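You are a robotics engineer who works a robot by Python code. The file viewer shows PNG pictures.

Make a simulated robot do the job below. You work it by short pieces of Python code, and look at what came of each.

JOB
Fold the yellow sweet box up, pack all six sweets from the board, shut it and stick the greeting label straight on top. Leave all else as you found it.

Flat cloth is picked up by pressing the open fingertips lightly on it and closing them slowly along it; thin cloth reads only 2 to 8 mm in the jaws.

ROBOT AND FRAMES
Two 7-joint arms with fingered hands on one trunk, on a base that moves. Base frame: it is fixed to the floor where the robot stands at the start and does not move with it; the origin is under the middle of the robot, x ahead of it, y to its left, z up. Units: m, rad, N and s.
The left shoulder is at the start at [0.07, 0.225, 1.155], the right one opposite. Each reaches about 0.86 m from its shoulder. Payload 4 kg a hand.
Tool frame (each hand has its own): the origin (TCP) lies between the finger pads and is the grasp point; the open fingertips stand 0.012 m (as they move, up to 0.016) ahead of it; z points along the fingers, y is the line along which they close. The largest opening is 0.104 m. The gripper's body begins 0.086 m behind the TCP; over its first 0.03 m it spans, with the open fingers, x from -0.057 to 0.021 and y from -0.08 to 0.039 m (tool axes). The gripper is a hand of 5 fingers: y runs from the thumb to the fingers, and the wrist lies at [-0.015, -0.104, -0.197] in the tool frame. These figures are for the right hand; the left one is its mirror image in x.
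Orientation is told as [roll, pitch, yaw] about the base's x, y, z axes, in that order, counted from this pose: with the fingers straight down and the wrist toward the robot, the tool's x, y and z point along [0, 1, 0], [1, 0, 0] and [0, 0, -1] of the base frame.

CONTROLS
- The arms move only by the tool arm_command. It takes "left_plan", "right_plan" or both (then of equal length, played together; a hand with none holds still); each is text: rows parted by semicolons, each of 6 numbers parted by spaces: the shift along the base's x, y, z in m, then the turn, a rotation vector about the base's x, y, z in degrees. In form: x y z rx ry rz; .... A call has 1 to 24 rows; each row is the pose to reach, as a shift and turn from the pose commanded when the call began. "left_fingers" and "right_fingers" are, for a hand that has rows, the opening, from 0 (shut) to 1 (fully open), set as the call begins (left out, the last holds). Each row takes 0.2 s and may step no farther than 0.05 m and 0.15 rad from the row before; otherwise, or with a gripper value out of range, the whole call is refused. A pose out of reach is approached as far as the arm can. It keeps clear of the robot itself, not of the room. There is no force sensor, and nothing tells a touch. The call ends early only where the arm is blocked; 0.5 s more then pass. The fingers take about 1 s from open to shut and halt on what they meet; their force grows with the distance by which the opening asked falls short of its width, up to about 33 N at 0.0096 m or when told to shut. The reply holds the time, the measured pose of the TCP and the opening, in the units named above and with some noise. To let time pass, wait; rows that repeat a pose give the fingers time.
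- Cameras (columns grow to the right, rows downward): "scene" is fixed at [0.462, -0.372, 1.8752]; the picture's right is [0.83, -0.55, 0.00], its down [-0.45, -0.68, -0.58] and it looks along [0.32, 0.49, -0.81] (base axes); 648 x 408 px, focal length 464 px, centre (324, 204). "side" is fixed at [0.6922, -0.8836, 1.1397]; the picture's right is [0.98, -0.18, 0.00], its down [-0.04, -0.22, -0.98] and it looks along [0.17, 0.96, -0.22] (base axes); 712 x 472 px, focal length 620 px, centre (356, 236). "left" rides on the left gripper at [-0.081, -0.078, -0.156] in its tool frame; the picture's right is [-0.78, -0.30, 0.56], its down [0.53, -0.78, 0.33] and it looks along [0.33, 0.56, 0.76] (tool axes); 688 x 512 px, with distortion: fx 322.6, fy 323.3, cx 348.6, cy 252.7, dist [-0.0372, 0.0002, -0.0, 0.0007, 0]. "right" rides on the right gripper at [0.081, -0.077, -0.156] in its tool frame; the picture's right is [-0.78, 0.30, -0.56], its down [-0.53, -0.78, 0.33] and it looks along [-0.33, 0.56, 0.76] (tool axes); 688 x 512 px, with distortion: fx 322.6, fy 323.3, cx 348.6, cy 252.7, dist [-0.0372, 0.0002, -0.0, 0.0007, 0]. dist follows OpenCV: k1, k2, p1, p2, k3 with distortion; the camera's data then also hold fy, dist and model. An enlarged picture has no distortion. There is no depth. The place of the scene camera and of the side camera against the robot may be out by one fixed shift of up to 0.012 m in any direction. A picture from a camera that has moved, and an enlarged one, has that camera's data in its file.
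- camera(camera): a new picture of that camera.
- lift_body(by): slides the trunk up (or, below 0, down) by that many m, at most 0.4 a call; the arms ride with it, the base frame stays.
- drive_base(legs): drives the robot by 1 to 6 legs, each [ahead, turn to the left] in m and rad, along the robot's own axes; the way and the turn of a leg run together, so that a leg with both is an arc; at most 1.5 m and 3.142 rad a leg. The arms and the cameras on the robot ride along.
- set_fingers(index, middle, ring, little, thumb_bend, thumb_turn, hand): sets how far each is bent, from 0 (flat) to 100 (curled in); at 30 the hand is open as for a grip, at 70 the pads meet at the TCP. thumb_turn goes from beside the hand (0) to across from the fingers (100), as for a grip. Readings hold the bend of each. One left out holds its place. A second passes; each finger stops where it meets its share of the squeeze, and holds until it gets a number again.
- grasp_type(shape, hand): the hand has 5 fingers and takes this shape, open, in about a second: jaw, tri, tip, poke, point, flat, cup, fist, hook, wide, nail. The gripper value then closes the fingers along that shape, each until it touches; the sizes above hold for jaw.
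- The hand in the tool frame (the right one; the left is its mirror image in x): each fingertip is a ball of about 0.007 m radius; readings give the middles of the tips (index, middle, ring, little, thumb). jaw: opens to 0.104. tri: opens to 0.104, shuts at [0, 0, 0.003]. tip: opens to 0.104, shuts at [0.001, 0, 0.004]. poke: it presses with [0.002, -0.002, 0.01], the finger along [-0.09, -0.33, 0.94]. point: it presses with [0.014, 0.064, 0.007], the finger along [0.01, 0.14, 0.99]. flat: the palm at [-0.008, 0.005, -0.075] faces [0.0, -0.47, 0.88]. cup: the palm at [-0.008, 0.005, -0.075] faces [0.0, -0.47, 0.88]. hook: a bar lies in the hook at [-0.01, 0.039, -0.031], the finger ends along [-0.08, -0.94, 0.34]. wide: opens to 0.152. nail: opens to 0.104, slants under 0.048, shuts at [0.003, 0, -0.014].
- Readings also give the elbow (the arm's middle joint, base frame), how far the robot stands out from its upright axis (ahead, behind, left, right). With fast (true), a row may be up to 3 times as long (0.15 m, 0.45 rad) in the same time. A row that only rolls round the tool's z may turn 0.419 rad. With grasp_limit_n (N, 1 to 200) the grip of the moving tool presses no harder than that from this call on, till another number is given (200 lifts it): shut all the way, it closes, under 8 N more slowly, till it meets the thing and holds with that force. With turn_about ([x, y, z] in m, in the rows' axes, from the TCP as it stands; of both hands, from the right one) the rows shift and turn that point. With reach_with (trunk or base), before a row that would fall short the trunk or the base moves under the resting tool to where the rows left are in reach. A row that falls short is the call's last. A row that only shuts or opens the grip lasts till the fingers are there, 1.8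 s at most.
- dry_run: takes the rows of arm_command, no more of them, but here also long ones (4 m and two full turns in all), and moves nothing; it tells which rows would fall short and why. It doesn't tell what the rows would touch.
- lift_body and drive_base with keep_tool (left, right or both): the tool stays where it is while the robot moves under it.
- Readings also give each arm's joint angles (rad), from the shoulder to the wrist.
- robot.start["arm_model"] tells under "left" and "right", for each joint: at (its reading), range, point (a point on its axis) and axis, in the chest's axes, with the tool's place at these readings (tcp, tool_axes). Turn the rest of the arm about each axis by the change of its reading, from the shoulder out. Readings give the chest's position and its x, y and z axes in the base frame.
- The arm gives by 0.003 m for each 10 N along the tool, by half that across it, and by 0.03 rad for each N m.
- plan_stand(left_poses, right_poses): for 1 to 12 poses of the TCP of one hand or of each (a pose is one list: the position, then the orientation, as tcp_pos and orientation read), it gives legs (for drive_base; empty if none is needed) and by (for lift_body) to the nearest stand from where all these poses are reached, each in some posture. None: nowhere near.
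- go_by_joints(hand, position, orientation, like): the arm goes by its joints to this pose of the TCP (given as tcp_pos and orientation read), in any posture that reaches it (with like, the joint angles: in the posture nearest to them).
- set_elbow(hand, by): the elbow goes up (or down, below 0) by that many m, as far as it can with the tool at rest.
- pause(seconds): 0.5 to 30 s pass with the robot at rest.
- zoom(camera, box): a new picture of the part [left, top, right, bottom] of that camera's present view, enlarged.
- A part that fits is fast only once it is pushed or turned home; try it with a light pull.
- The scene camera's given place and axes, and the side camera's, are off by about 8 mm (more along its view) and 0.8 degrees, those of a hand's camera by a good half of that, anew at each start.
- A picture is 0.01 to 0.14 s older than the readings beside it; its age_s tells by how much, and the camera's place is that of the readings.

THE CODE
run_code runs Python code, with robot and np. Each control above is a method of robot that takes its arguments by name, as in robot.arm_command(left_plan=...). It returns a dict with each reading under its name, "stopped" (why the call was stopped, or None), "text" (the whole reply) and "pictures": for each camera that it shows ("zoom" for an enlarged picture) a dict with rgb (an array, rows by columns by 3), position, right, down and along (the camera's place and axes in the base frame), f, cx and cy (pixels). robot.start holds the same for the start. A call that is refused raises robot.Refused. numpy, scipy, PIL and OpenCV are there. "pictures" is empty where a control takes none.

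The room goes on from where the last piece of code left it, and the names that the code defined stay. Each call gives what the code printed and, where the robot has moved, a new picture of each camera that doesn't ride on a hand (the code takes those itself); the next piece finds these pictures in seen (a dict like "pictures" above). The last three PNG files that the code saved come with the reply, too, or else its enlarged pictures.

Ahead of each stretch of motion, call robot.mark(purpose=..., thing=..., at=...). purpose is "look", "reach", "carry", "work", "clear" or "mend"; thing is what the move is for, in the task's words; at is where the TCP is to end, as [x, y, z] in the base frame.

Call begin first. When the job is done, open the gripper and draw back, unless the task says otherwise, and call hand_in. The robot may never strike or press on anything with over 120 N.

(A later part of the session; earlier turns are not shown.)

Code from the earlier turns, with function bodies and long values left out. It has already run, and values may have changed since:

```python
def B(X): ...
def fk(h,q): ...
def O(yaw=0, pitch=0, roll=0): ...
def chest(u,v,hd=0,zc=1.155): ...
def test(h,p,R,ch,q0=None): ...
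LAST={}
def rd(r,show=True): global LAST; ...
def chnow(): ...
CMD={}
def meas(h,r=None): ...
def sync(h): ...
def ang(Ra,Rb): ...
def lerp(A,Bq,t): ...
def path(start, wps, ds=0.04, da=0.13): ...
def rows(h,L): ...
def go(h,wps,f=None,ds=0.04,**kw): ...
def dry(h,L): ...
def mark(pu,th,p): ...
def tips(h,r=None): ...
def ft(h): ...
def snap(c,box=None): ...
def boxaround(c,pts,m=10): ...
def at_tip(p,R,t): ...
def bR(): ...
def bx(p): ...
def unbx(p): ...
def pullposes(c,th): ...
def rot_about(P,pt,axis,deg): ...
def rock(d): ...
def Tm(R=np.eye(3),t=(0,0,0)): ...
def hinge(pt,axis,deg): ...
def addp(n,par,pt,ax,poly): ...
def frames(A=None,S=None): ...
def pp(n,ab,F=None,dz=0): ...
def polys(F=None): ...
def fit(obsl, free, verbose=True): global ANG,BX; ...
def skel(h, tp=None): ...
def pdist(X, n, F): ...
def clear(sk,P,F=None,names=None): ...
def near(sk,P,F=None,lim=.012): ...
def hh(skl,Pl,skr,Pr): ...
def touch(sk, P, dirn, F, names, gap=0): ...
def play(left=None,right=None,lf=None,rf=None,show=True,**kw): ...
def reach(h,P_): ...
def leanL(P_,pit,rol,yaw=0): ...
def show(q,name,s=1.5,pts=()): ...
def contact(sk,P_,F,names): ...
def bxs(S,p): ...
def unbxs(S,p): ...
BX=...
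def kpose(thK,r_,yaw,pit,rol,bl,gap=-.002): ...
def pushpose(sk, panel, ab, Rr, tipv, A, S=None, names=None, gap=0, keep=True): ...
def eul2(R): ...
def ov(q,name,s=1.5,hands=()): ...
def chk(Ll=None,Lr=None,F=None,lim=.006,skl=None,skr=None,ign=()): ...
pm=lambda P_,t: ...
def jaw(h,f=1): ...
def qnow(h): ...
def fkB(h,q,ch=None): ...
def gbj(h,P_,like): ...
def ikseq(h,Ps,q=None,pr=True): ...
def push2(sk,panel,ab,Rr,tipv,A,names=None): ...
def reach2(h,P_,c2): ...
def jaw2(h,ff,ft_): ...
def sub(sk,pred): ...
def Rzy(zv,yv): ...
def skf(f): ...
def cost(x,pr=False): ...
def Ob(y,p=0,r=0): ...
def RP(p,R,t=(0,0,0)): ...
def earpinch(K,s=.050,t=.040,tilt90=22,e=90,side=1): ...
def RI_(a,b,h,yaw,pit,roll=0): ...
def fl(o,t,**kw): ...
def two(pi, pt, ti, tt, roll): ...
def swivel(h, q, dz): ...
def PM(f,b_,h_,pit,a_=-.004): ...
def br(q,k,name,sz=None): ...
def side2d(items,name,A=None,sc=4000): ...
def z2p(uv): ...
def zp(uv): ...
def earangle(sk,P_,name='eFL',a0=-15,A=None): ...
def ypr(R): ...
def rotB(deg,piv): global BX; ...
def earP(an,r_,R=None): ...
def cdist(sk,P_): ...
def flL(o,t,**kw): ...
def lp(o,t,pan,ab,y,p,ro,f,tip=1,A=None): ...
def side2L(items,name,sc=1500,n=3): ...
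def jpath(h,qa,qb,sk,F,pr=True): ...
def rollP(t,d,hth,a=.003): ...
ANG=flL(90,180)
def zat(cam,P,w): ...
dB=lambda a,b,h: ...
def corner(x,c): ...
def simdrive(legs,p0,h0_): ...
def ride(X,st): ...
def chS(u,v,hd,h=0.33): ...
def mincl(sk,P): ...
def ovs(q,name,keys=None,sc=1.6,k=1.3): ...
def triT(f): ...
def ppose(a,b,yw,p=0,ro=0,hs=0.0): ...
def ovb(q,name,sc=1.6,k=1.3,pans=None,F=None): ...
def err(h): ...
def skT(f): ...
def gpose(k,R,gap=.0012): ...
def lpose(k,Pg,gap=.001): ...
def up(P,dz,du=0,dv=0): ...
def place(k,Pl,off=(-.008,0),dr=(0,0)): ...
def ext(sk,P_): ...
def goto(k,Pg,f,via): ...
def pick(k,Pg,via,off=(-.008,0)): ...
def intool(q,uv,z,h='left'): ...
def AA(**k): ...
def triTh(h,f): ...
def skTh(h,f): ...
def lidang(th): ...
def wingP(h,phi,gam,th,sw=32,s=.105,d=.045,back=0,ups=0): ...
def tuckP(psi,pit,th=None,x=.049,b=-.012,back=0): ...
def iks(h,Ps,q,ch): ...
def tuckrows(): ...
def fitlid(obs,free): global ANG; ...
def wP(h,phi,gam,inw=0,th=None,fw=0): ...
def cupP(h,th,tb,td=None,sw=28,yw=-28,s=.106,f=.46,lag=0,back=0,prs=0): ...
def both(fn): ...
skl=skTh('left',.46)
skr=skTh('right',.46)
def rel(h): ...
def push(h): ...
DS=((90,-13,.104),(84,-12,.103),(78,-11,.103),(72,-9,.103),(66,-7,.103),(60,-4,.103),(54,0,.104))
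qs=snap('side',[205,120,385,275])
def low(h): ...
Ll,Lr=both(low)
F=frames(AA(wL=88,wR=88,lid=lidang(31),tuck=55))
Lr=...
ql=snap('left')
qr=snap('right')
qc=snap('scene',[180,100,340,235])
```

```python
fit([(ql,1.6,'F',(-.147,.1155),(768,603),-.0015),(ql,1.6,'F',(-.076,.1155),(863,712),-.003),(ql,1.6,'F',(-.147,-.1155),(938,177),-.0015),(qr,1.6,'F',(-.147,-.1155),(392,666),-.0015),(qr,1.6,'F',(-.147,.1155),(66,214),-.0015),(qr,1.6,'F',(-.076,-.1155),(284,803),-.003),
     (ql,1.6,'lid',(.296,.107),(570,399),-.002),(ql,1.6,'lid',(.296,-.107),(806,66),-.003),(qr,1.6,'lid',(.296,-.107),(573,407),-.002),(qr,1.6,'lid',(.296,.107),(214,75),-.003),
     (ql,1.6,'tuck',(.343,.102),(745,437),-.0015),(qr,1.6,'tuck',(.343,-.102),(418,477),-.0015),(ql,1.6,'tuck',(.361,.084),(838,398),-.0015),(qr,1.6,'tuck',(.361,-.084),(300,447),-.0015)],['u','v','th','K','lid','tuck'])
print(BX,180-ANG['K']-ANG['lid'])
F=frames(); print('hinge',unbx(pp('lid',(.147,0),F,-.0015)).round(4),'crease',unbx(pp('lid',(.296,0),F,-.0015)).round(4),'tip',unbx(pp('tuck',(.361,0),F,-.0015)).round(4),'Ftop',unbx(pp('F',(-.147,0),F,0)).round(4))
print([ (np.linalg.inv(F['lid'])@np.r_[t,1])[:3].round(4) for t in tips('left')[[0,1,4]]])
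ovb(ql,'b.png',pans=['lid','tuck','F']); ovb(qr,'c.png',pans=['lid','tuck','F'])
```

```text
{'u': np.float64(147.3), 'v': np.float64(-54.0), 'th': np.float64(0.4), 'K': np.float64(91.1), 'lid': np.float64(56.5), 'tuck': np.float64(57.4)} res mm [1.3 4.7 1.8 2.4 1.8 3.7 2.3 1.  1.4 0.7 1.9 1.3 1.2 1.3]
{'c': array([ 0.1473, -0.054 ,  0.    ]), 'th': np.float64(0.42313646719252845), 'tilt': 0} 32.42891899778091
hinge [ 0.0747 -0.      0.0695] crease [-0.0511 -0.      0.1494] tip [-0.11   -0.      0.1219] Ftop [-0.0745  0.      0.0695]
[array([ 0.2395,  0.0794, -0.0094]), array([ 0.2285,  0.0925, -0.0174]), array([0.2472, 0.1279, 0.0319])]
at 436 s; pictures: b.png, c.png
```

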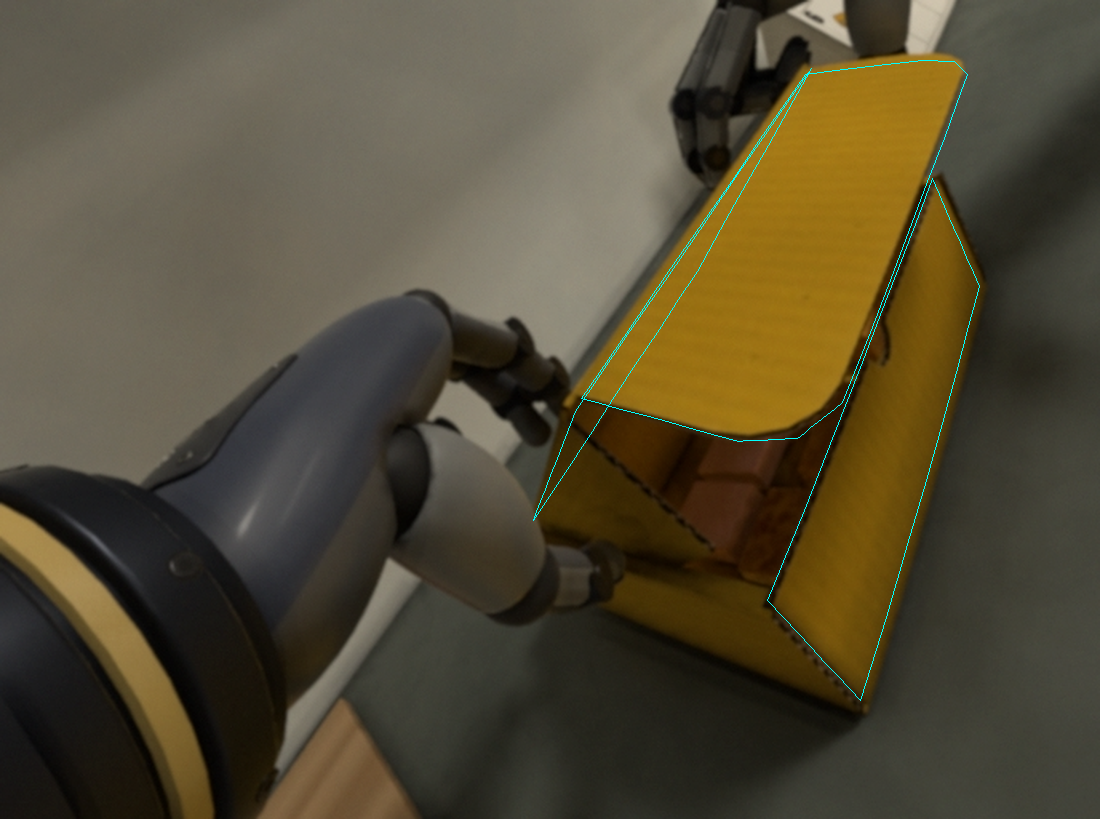

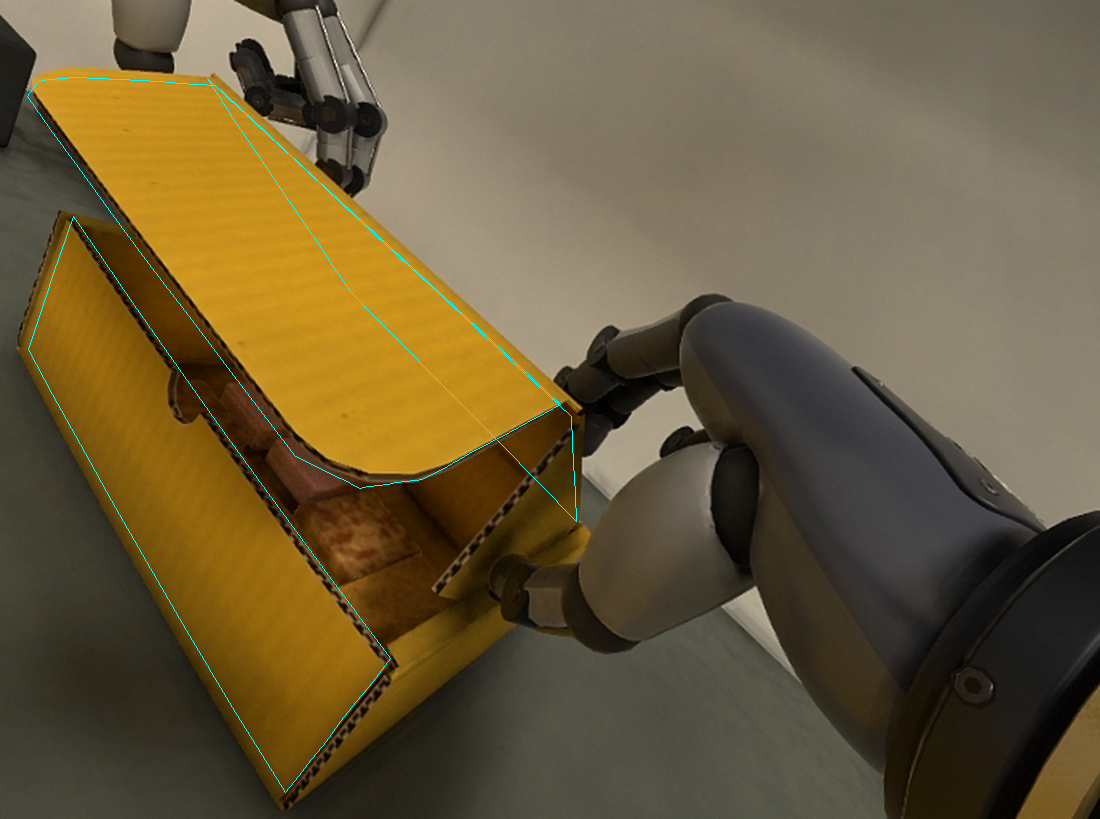

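```python
ANG['K']=89.; ANG['lid']=lidang(32.4)
def thP(th,psi,x=.044,pit=40,b=-.003,yw=8,off=0,f=.46,ro=0):
    F=frames(AA(lid=lidang(th),tuck=psi)); p=pp('tuck',(.296+x,b),F,-.003-.0078-off); R=Ob(yw,pit,ro)
    return p-R@triTh('right',f)[4],R
c0=CMD['right']
Lr=path(c0,[(c0[0]+[-.004,-.006,.03],None,.03),(c0[0]+[-.025,.035,.07],Ob(24,38,2)),thP(32.4,57,off=.022,pit=38,x=.046),thP(32.4,57,off=.004,pit=38,x=.046)],.04)
SW=[thP(32.4,p,x=x_,pit=pt) for p,x_,pt in ((66,.046,38),(76,.0455,39),(86,.045,40),(96,.0445,41),(105,.044,42),(112,.044,43))]
for i,P_ in enumerate(Lr): print(i,near(skr,P_,frames(),.012),hh(skl,CMD['left'],skr,P_))
for P_,p in zip(SW,(66,76,86,96,105,110)): print(p,near(skr,P_,frames(AA(tuck=p)),.012),hh(skl,CMD['left'],skr,P_))
ikseq('right',Lr[::2]+[SW[-1],thP(20,108,pit=50)]); dry('right',Lr+SW)
```

```text
0 {'lid': (0.0096, 'idx3'), 'wR': (0.0071, 'th2')} (0.153, 'idx2', 'idx3')
1 {'wR': (0.0105, 'th2')} (0.157, 'idx2', 'idx3')
2 {'lid': (-0.0029, 'th2'), 'tuck': (-0.0045, 'th2'), 'wR': (-0.0058, 'th2')} (0.142, 'idx2', 'idx3')
3 {'lid': (0.0028, 'th2'), 'tuck': (0.0007, 'th2')} (0.128, 'idx1', 'idx3')
4 {'tuck': (0.008, 'th2')} (0.109, 'idx1', 'idx3')
5 {} (0.092, 'idx1', 'idx3')
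6 {} (0.079, 'idx1', 'idx3')
7 {'tuck': (0.0043, 'th2')} (0.071, 'idx1', 'idx3')
66 {'tuck': (0.0, 'th2')} (0.068, 'idx1', 'idx3')
76 {'lid': (0.0084, 'idx3'), 'tuck': (0.0, 'th2')} (0.066, 'idx2', 'idx3')
86 {'lid': (0.0064, 'idx3'), 'tuck': (0.0, 'th2')} (0.064, 'idx2', 'idx3')
96 {'lid': (0.0058, 'idx3'), 'tuck': (0.0, 'th2')} (0.062, 'idx2', 'idx3')
105 {'lid': (0.0064, 'idx3'), 'tuck': (0.0, 'th2')} (0.06, 'idx2', 'idx3')
110 {'lid': (0.0073, 'idx3'), 'tuck': (-0.0015, 'th2')} (0.058, 'idx2', 'idx3')
   [ 0.91  0.79 -1.15  2.02  0.32 -0.55  0.9 ] 0.0 [-0.17 -0.57  0.19] 0.376
   [ 0.92  0.71 -1.1   2.13  0.21 -0.85  0.99] 0.0 [-0.15 -0.55  0.18] 0.346
   [ 0.93  0.43 -1.14  2.19 -0.03 -1.35  1.08] 0.0001 [-0.11 -0.47  0.15] 0.329
   [ 0.94  0.14 -1.26  2.11 -0.26 -1.73  1.13] 0.0 [-0.1  -0.38  0.14] 0.351
   [ 0.89  0.21 -1.35  1.98 -0.41 -1.51  1.26] 0.0 [-0.11 -0.4   0.13] 0.386
   [ 0.82  0.24 -1.46  1.94 -0.64 -1.47  1.39] 0.0 [-0.13 -0.41  0.11] 0.394
dry right 14 every row is in reach
at 436 s; pictures: scene, side
```

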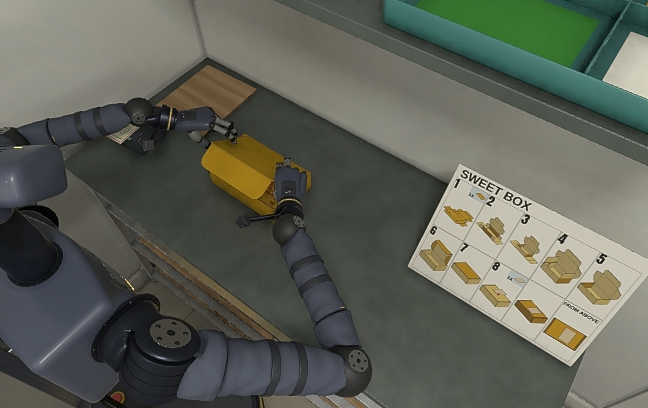

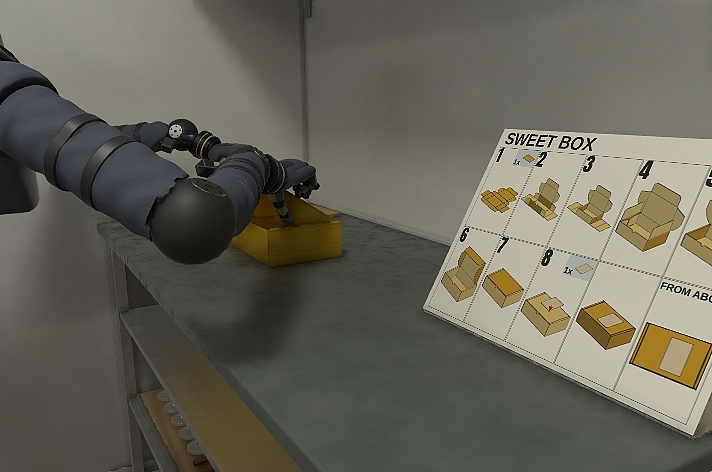

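```python
Lr=path(c0,[(c0[0]+[-.004,-.010,.035],None,.035),(c0[0]+[-.016,-.002,.07],Ob(31,38,3)),(c0[0]+[-.04,.045,.078],Ob(20,38,1)),thP(32.4,57,off=.018,pit=38,x=.046)],.042)
print([(i,near(skr,P_,frames(),.01)) for i,P_ in enumerate(Lr)])
mark('reach','tuck flap of the lid',Lr[-1][0])
r=play(right=Lr)
if B(LAST['right_elbow'])[2]<.19: r=rd(robot.set_elbow(hand='right',by=0.09))
ql=snap('left'); ovb(ql,'b.png',pans=['lid','tuck','F'])
```

```text
[(0, {'wR': (0.0092, 'th2')}), (1, {}), (2, {'lid': (0.0056, 'th2'), 'wR': (0.0094, 'th2')}), (3, {'lid': (0.0074, 'th2'), 'tuck': (0.0056, 'th2')}), (4, {}), (5, {}), (6, {})]
t 438.3 stopped: None chest [-0.436 -0.126  0.33 ]
  left [0.1372 0.0629 0.113 ] ypr [-49.4  30.5   1.3] w 0.0507 q [ 0.74  1.06 -0.82  1.85  1.62 -0.52 -0.47] el [-0.24  0.38  0.21]
  right [ 0.0669 -0.0638  0.1775] ypr [ 9.6 37.2 -2.1] w 0.057 q [ 0.96  0.16 -1.26  2.13 -0.24 -1.74  1.12] el [-0.09 -0.38  0.14]
  err right [-0.0018 -0.0095  0.0003] [-1.8  0.5 -0.1]
t 439.7 stopped: None chest [-0.437 -0.128  0.332]
  left [0.1403 0.0659 0.1129] ypr [-49.8  30.4   1.4] w 0.0458 q [ 0.74  1.06 -0.82  1.83  1.66 -0.54 -0.51] el [-0.24  0.38  0.21]
  right [ 0.0669 -0.0671  0.1748] ypr [ 9.7 37.1 -2.8] w 0.0433 q [ 1.25  0.22 -1.52  2.13 -0.02 -1.79  1.44] el [-0.05 -0.4   0.23]
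at 440 s; pictures: scene, side, b.png
```

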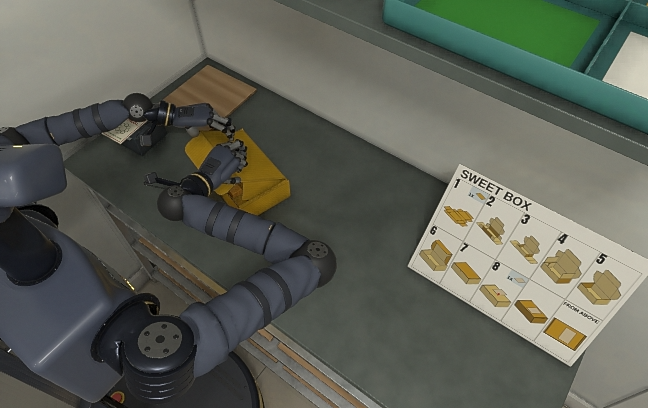

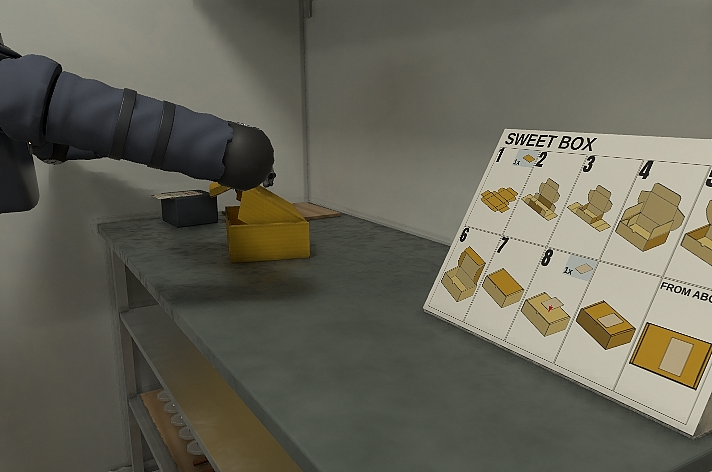

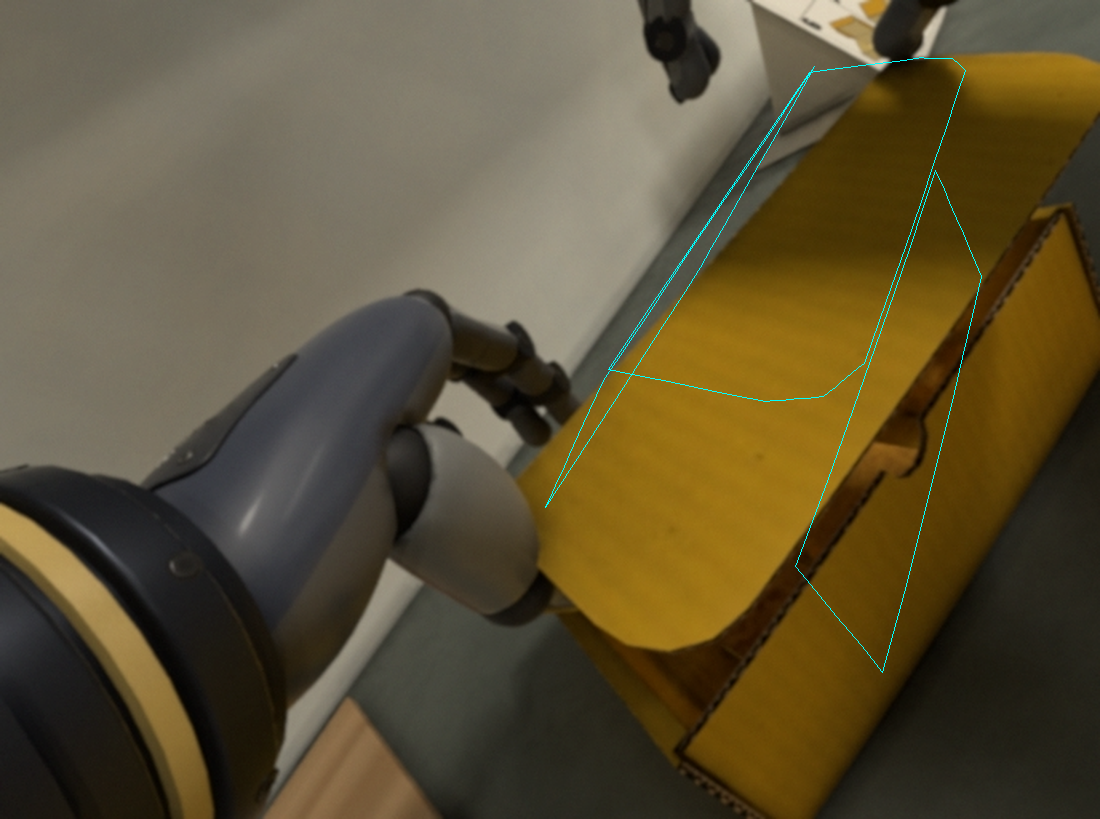

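```python
qr=snap('right'); br(qr,1.4,'a.png',(1100,819)); qc=snap('scene',[165,100,325,235]); br(qc,1.3,'b.png',(1037,653)); qs=snap('side',[190,150,330,275]); br(qs,1.4,'c.png',(997,661))
ft('left'); ft('right'); print(tips('right').round(3), tips('left').round(3), err('left'),err('right'))
```

```text
left tri [52.0, 51.0, 95.0, 96.0, 52.0, 100.0] [[-0.0078, 0.0306, 0.0043], [0.009, 0.0316, 0.0036], [0.0249, -0.0072, -0.056], [0.0359, -0.0078, -0.062], [0.0002, -0.0301, 0.0034]]
right tri [51.0, 51.0, 95.0, 96.0, 57.0, 100.0] [[0.0081, 0.031, 0.0043], [-0.008, 0.0312, 0.0042], [-0.0251, -0.0069, -0.0554], [-0.0362, -0.0086, -0.0627], [-0.0216, -0.0309, -0.001]]
[[ 0.093 -0.055  0.19 ]
 [ 0.095 -0.071  0.191]
 [ 0.032 -0.096  0.216]
 [ 0.027 -0.107  0.221]
 [ 0.045 -0.093  0.158]] [[0.153 0.039 0.124]
 [0.166 0.05  0.126]
 [0.136 0.108 0.158]
 [0.142 0.118 0.163]
 [0.125 0.085 0.095]] [0.0034 0.0106 0.0003] [-0.0019 -0.0127 -0.0024]
at 440 s; pictures: a.png, b.png, c.png
```

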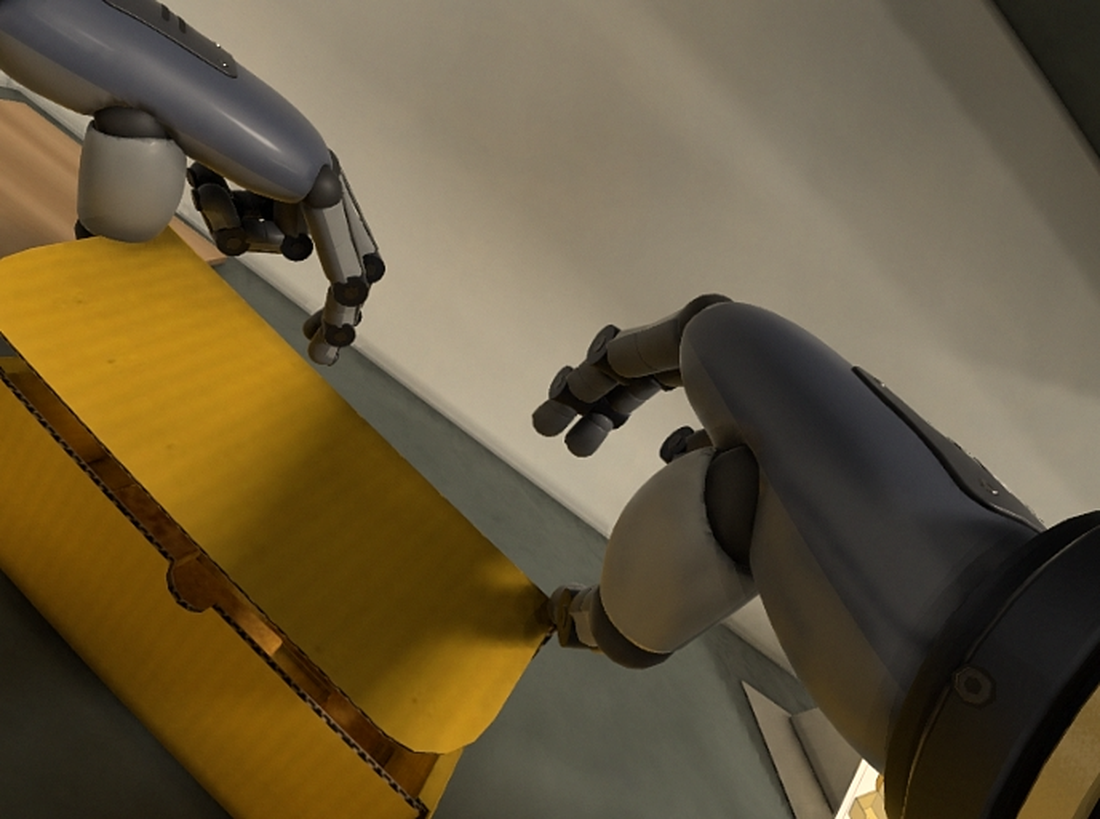

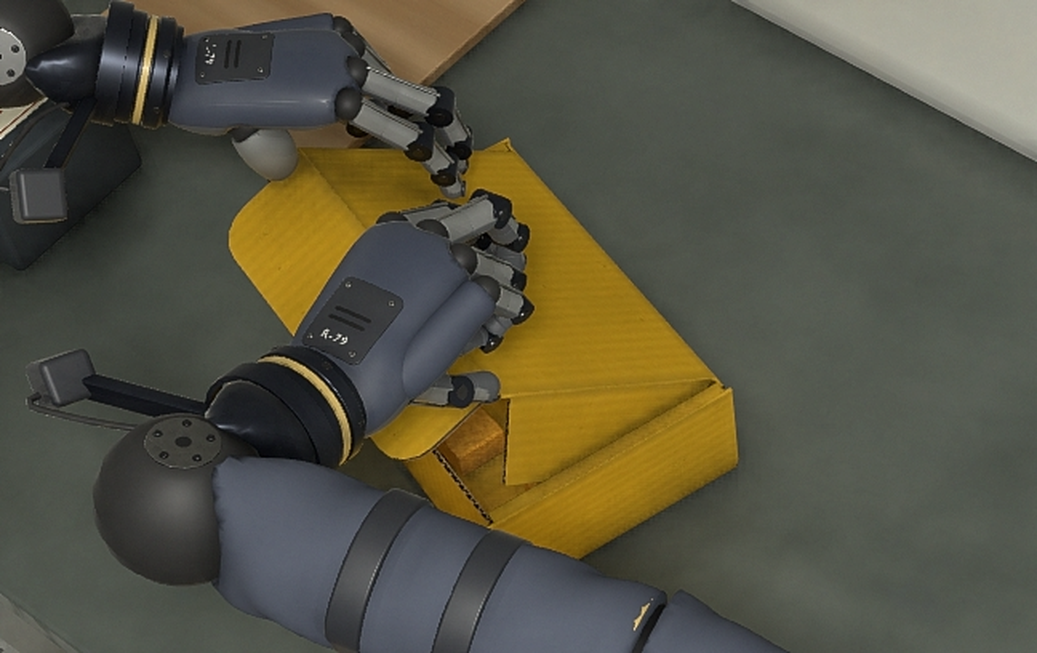

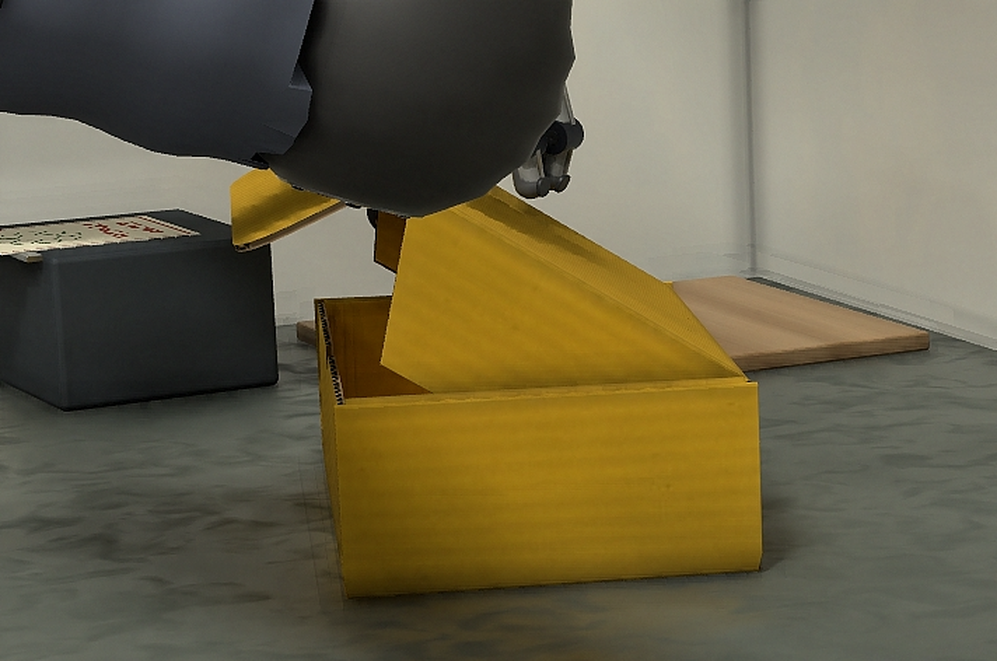

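```python
ql=snap('left'); BX['c']=np.array([.12,-.005,0]); BX['th']=-16.; ANG['lid']=lidang(35)
fit([(qs,1.4,'F',(-.147,-.1155),(340,402),-.003),(qs,1.4,'F',(-.076,-.1155),(345,597),-.003),(qs,1.4,'F',(-.147,.1155),(315,299),-.003),(qs,1.4,'K',(.076,-.1175),(762,570),-.003),
     (qc,1.6,'K',(.147,-.1175),(733,389),-.003),(qc,1.6,'K',(.147,.1175),(509,139),-.003),(qc,1.6,'lid',(.296,.107),(298,150),-.003),(qc,1.6,'F',(-.147,-.1155),(490,523),-.0015),
     (ql,1.6,'F',(-.147,.1155),(679,755),-.0015),(ql,1.6,'F',(-.147,-.1155),(1066,208),-.0015),(qr,1.6,'F',(-.147,-.1155),(425,812),-.0015),(qr,1.6,'lid',(.296,.107),(168,226),-.003),
     (qs,1.4,'wR',(.267,-.168),(382,363),-.003),(qs,1.4,'wR',(.289,-.106),(408,219),-.003),(qs,1.4,'tuck',(.361,-.084),(238,249),-.0015),(ql,1.6,'tuck',(.343,.102),(640,647),-.003),(qr,1.6,'tuck',(.343,-.102),(495,722),-.003)],['u','v','th','K','lid','tuck'])
print(BX,180-ANG['K']-ANG['lid']); F=frames()
for h in ('left','right'): print(h,[ (np.linalg.inv(F['lid'])@np.r_[t,1])[:3].round(4) for t in tips(h)[[0,1,4]]])
print(near(skl,meas('left'),F,.01))
ovb(qc,'a.png',sc=1.6,pans=['F','K','lid','tuck','wR']); ovb(ql,'b.png',pans=['lid','tuck','F']); ovb(qs,'c.png',sc=1.4,pans=['F','K','lid','tuck','wR','wL'])
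```

```text
{'u': np.float64(124.1), 'v': np.float64(-9.9), 'th': np.float64(-15.8), 'K': np.float64(89.7), 'lid': np.float64(58.4), 'tuck': np.float64(53.9)} res mm [ 1.7  1.5  1.2  1.8  0.5  1.4  2.3  1.   2.6  1.2  3.4  5.8  3.8 10.2  1.3  6.3  6.9]
{'c': array([ 0.1241, -0.0099,  0.    ]), 'th': np.float64(-15.803227168732208), 'tilt': 0} 31.94434638888184
left [array([ 0.2286,  0.055 , -0.0154]), array([ 0.2212,  0.0687, -0.0217]), array([0.2464, 0.0912, 0.0307])]
right [array([ 0.2907, -0.0517, -0.0536]), array([ 0.2856, -0.0663, -0.0578]), array([ 0.304 , -0.1012, -0.0076])]
{'lid': (-0.0115, 'thenar'), 'tuck': (-0.015, 'thenar'), 'wL': (-0.0083, 'thenar')}
at 440 s; pictures: a.png, b.png, c.png
```

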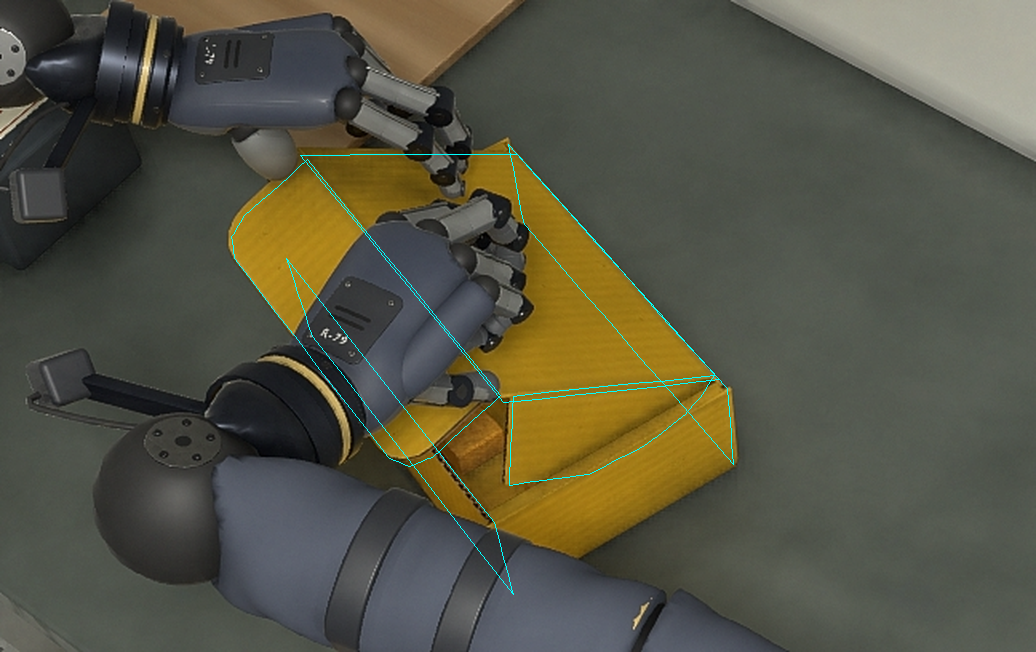

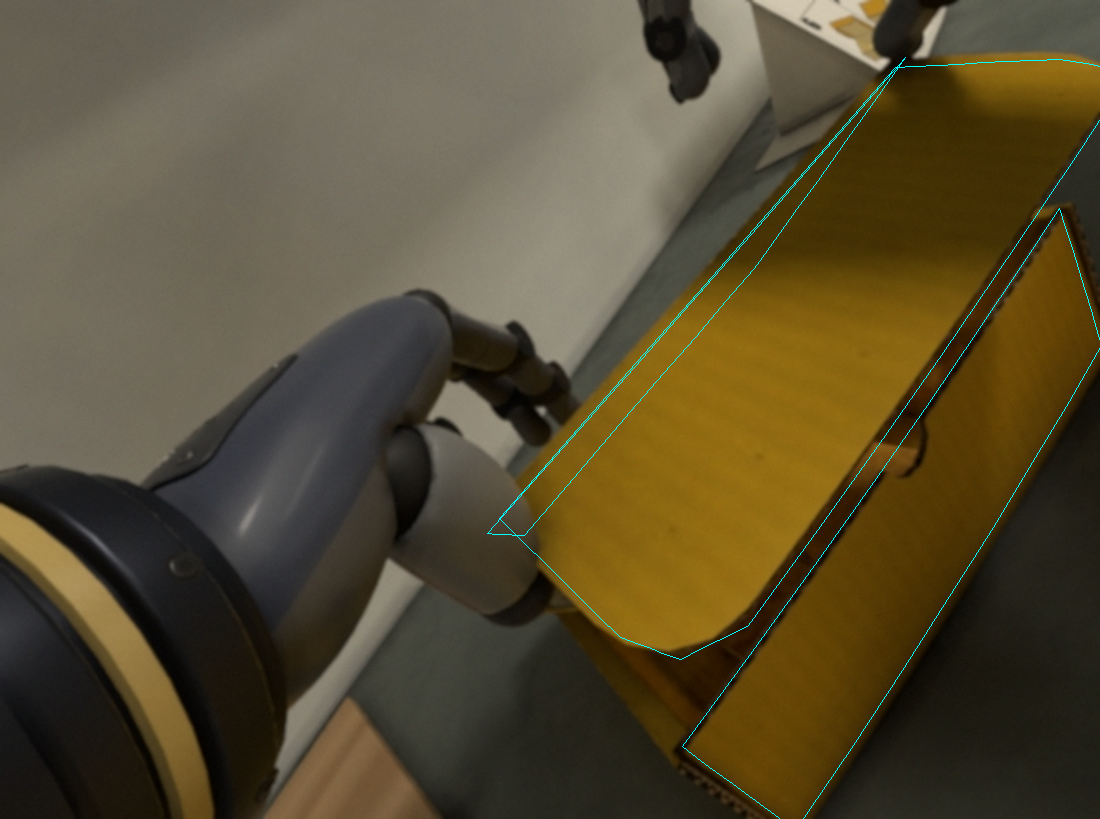

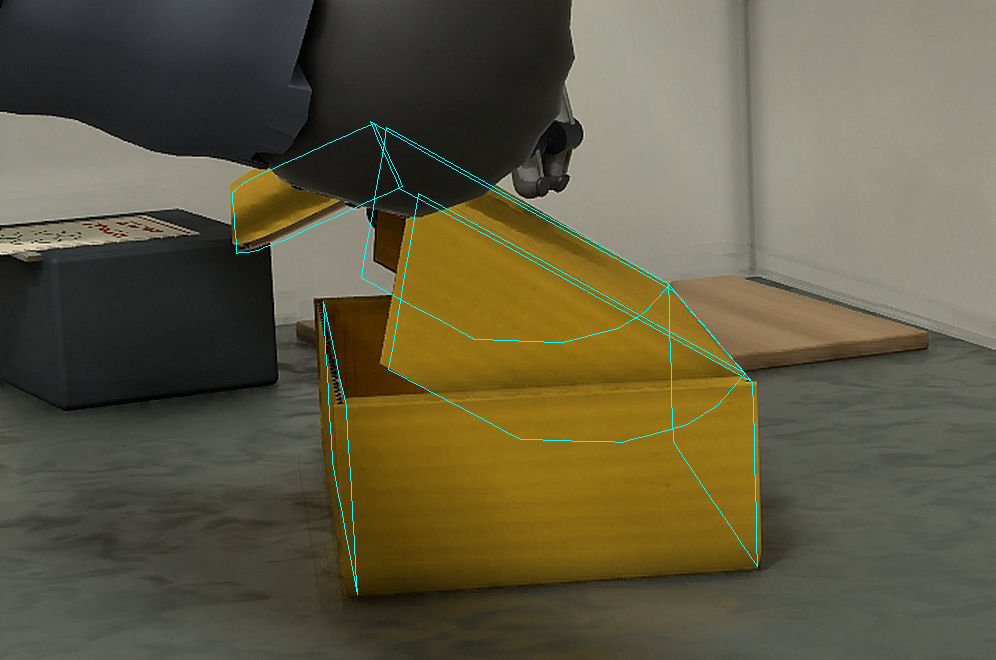

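```python
eb=bR()@np.array([0,1,0]); ea=bR()@np.array([1,0,0]); ez=np.array([0,0,1.])
cl=CMD['left']; cr=CMD['right']
Ll=[(cl[0]+eb*d+ez*z,cl[1]) for d,z in ((.006,0),(.012,0),(.022,.001),(.034,.004),(.044,.012),(.046,.03))]
Lr=[(cr[0]-eb*d+ez*z,cr[1]) for d,z in ((.012,0),(.026,.001),(.038,.004),(.046,.012),(.048,.026),(.046,.04))]
ikseq('left',Ll[-1:]); ikseq('right',Lr[-1:])
```

```text
[ 0.78  1.1  -0.77  1.79  1.75 -0.61 -0.55] 0.0 [-0.24  0.38  0.23] 0.432
   [ 1.29  0.32 -1.43  2.27  0.05 -1.82  1.42] 0.0 [-0.06 -0.44  0.25] 0.307
at 440 s; pictures: none, as the robot has not moved
```

```python
mark('mend','sweet box, caught between both thumbs',Lr[-1][0])
r=play(left=Ll,right=Lr); ft('left'); ft('right')
ql=snap('left'); qr=snap('right'); qc=snap('scene',[165,100,325,235]); qs=snap('side',[190,150,330,275])
ovb(qc,'a.png',sc=1.6,pans=['F','K','lid','tuck','wR']); ovb(ql,'b.png',pans=['lid','tuck','F','wL']); ovb(qs,'c.png',sc=1.4,pans=['F','K','lid','tuck','wR','wL'])
```

```text
t 441.3 stopped: None chest [-0.437 -0.128  0.332]
  left [0.1472 0.1004 0.1426] ypr [-48.5  30.    1.6] w 0.047 q [ 0.76  1.1  -0.75  1.8   1.74 -0.61 -0.55] el [-0.25  0.39  0.23]
  right [ 0.0547 -0.0983  0.2183] ypr [ 8.2 38.   0.1] w 0.0461 q [ 1.29  0.31 -1.42  2.27  0.05 -1.83  1.41] el [-0.06 -0.43  0.25]
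  err left [-0.0022  0.0009  0.    ] [-0.3 -0.1  0. ]
  err right [-0.0016  0.0003  0.0011] [ 0.1  0.  -0.1]
left tri [52.0, 51.0, 95.0, 96.0, 52.0, 100.0] [[-0.0097, 0.0319, 0.0041], [0.009, 0.0316, 0.0036], [0.0249, -0.0072, -0.056], [0.0359, -0.0078, -0.062], [-0.0013, -0.0296, 0.0026]]
right tri [51.0, 51.0, 95.0, 96.0, 53.0, 96.0] [[0.0081, 0.031, 0.0043], [-0.008, 0.0312, 0.0042], [-0.0251, -0.0069, -0.0554], [-0.0362, -0.0086, -0.0627], [0.0077, -0.0302, 0.0031]]
at 442 s; pictures: scene, side, a.png, b.png, c.png
```

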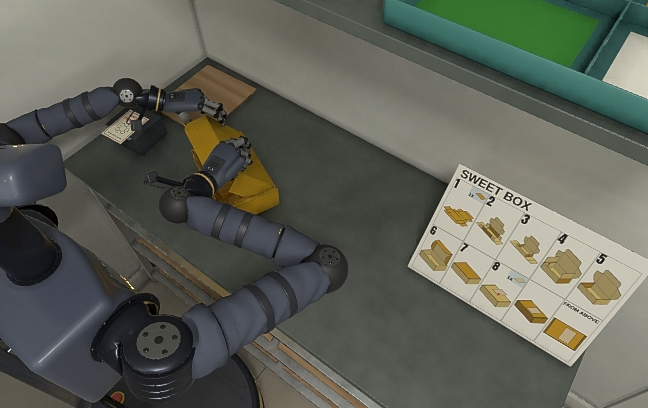

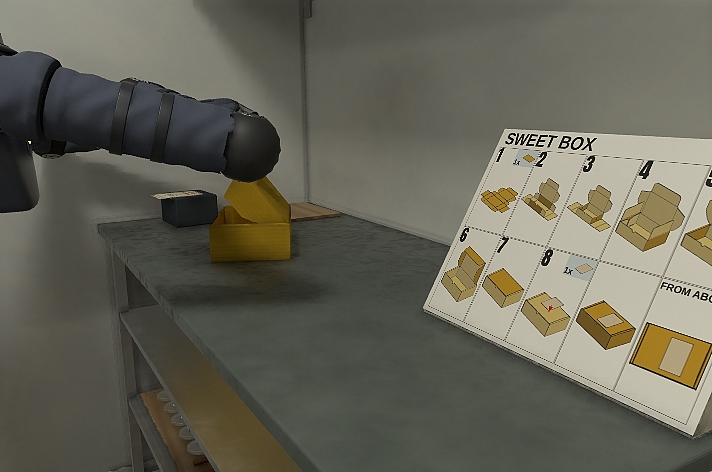

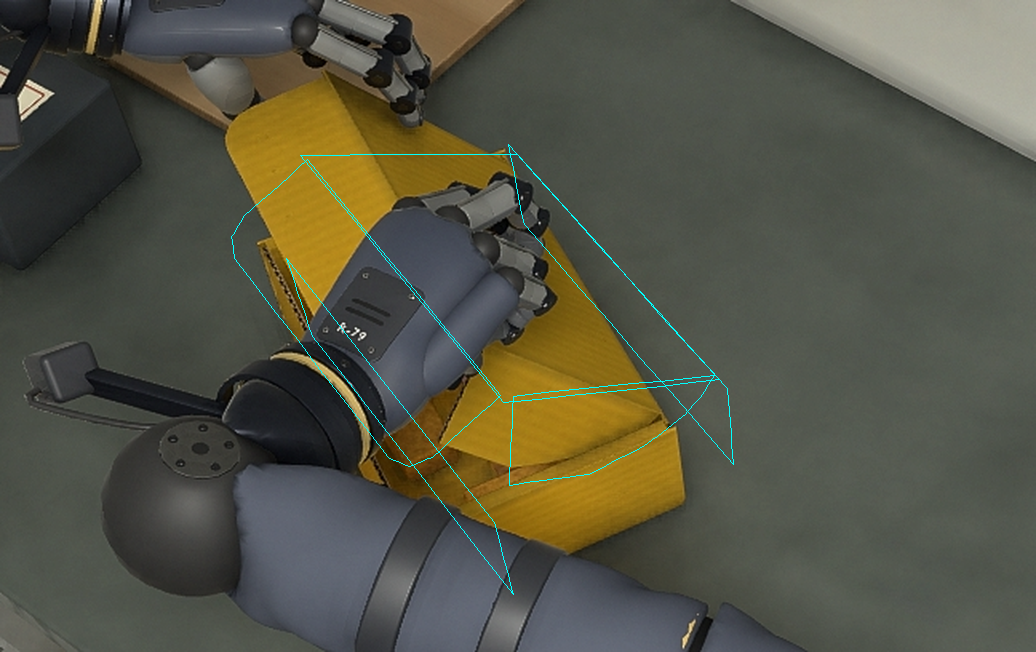

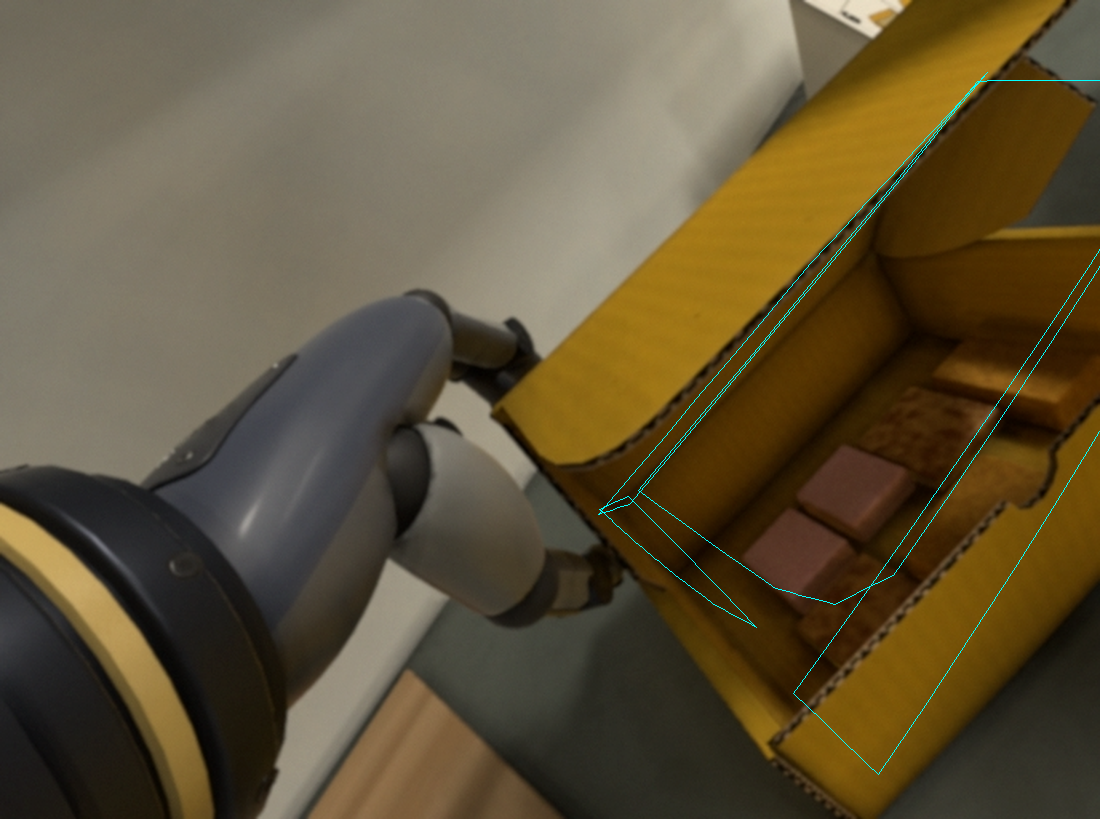

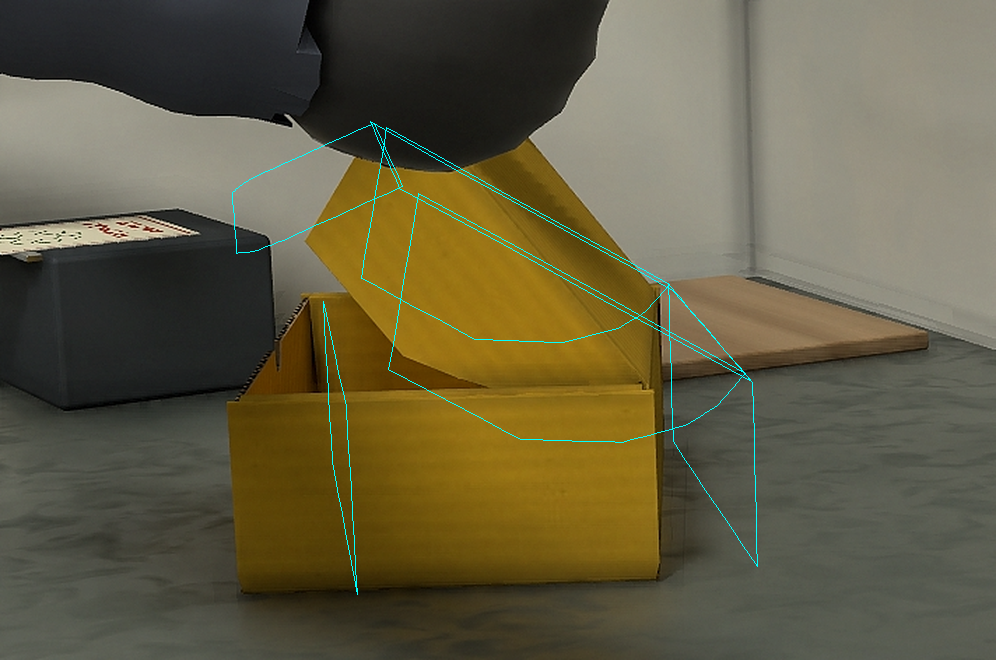

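```python
BX['c']=np.array([.10,0,0]); BX['th']=-28.; ANG['lid']=lidang(54)
fit([(qs,1.4,'F',(-.147,-.1175),(228,402),-.003),(qs,1.4,'F',(-.076,-.1175),(239,592),-.003),(qs,1.4,'F',(-.147,.1155),(303,294),-.0015),(qs,1.4,'K',(.076,-.1175),(658,579),-.003),(qs,1.4,'K',(.147,.1175),(661,285),-.003),
     (qc,1.6,'K',(.147,-.1175),(676,427),-.003),(qc,1.6,'K',(.076,-.1175),(685,503),-.003),(qc,1.6,'lid',(.296,.107),(326,72),-.003),(qc,1.6,'F',(-.147,.1175),(260,241),-.003),
     (ql,1.6,'F',(-.147,.1155),(776,745),-.0015),(ql,1.6,'lid',(.296,.107),(494,410),-.0015),(ql,1.6,'wR',(.267,-.168),(1094,103),-.0015),
     (qs,1.4,'wR',(.267,-.168),(305,237),-.003),(qs,1.4,'wR',(.212,-.168),(402,354),-.003),(ql,1.6,'tuck',(.343,.102),(565,467),-.0015)],['u','v','th','K','lid','tuck','wR'])
print(BX,180-ANG['K']-ANG['lid']); F=frames()
for h in ('left','right'): print(h,[ (np.linalg.inv(F['lid'])@np.r_[t,1])[:3].round(4) for t in tips(h)[[0,1,4]]])
print(near(skl,meas('left'),F,.015),near(skr,meas('right'),F,.015))
br(qr,1.5,'a.png',(1100,819)); br(zat('left',pp('wL',(.20,.15)),260),2,'b.png'); ovb(qc,'c.png',sc=1.6,pans=['F','K','lid','tuck','wR'])
```

```text
{'u': np.float64(103.9), 'v': np.float64(1.5), 'th': np.float64(-24.2), 'K': np.float64(90.8), 'lid': np.float64(36.1), 'tuck': np.float64(63.2), 'wR': np.float64(88.3)} res mm [0.7 0.3 1.9 1.1 0.8 1.7 0.5 2.7 2.7 1.5 0.9 1.6 0.9 1.  1.3]
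{'c': array([0.1039, 0.0015, 0.    ]), 'th': np.float64(-24.21125104522876), 'tilt': 0} 53.09633476908073
left [array([ 0.2469,  0.087 , -0.0104]), array([ 0.2433,  0.1043, -0.0164]), array([0.2511, 0.1168, 0.0439])]
right [array([ 0.3149, -0.0899, -0.0519]), array([ 0.3098, -0.1034, -0.059 ]), array([ 0.3102, -0.1165,  0.0031])]
{'lid': (-0.0, 'idx3'), 'tuck': (0.0054, 'thenar'), 'wL': (0.0019, 'th2')} {'lid': (0.0114, 'th2'), 'tuck': (0.0143, 'th2')}
at 442 s; pictures: a.png, b.png, c.png
```

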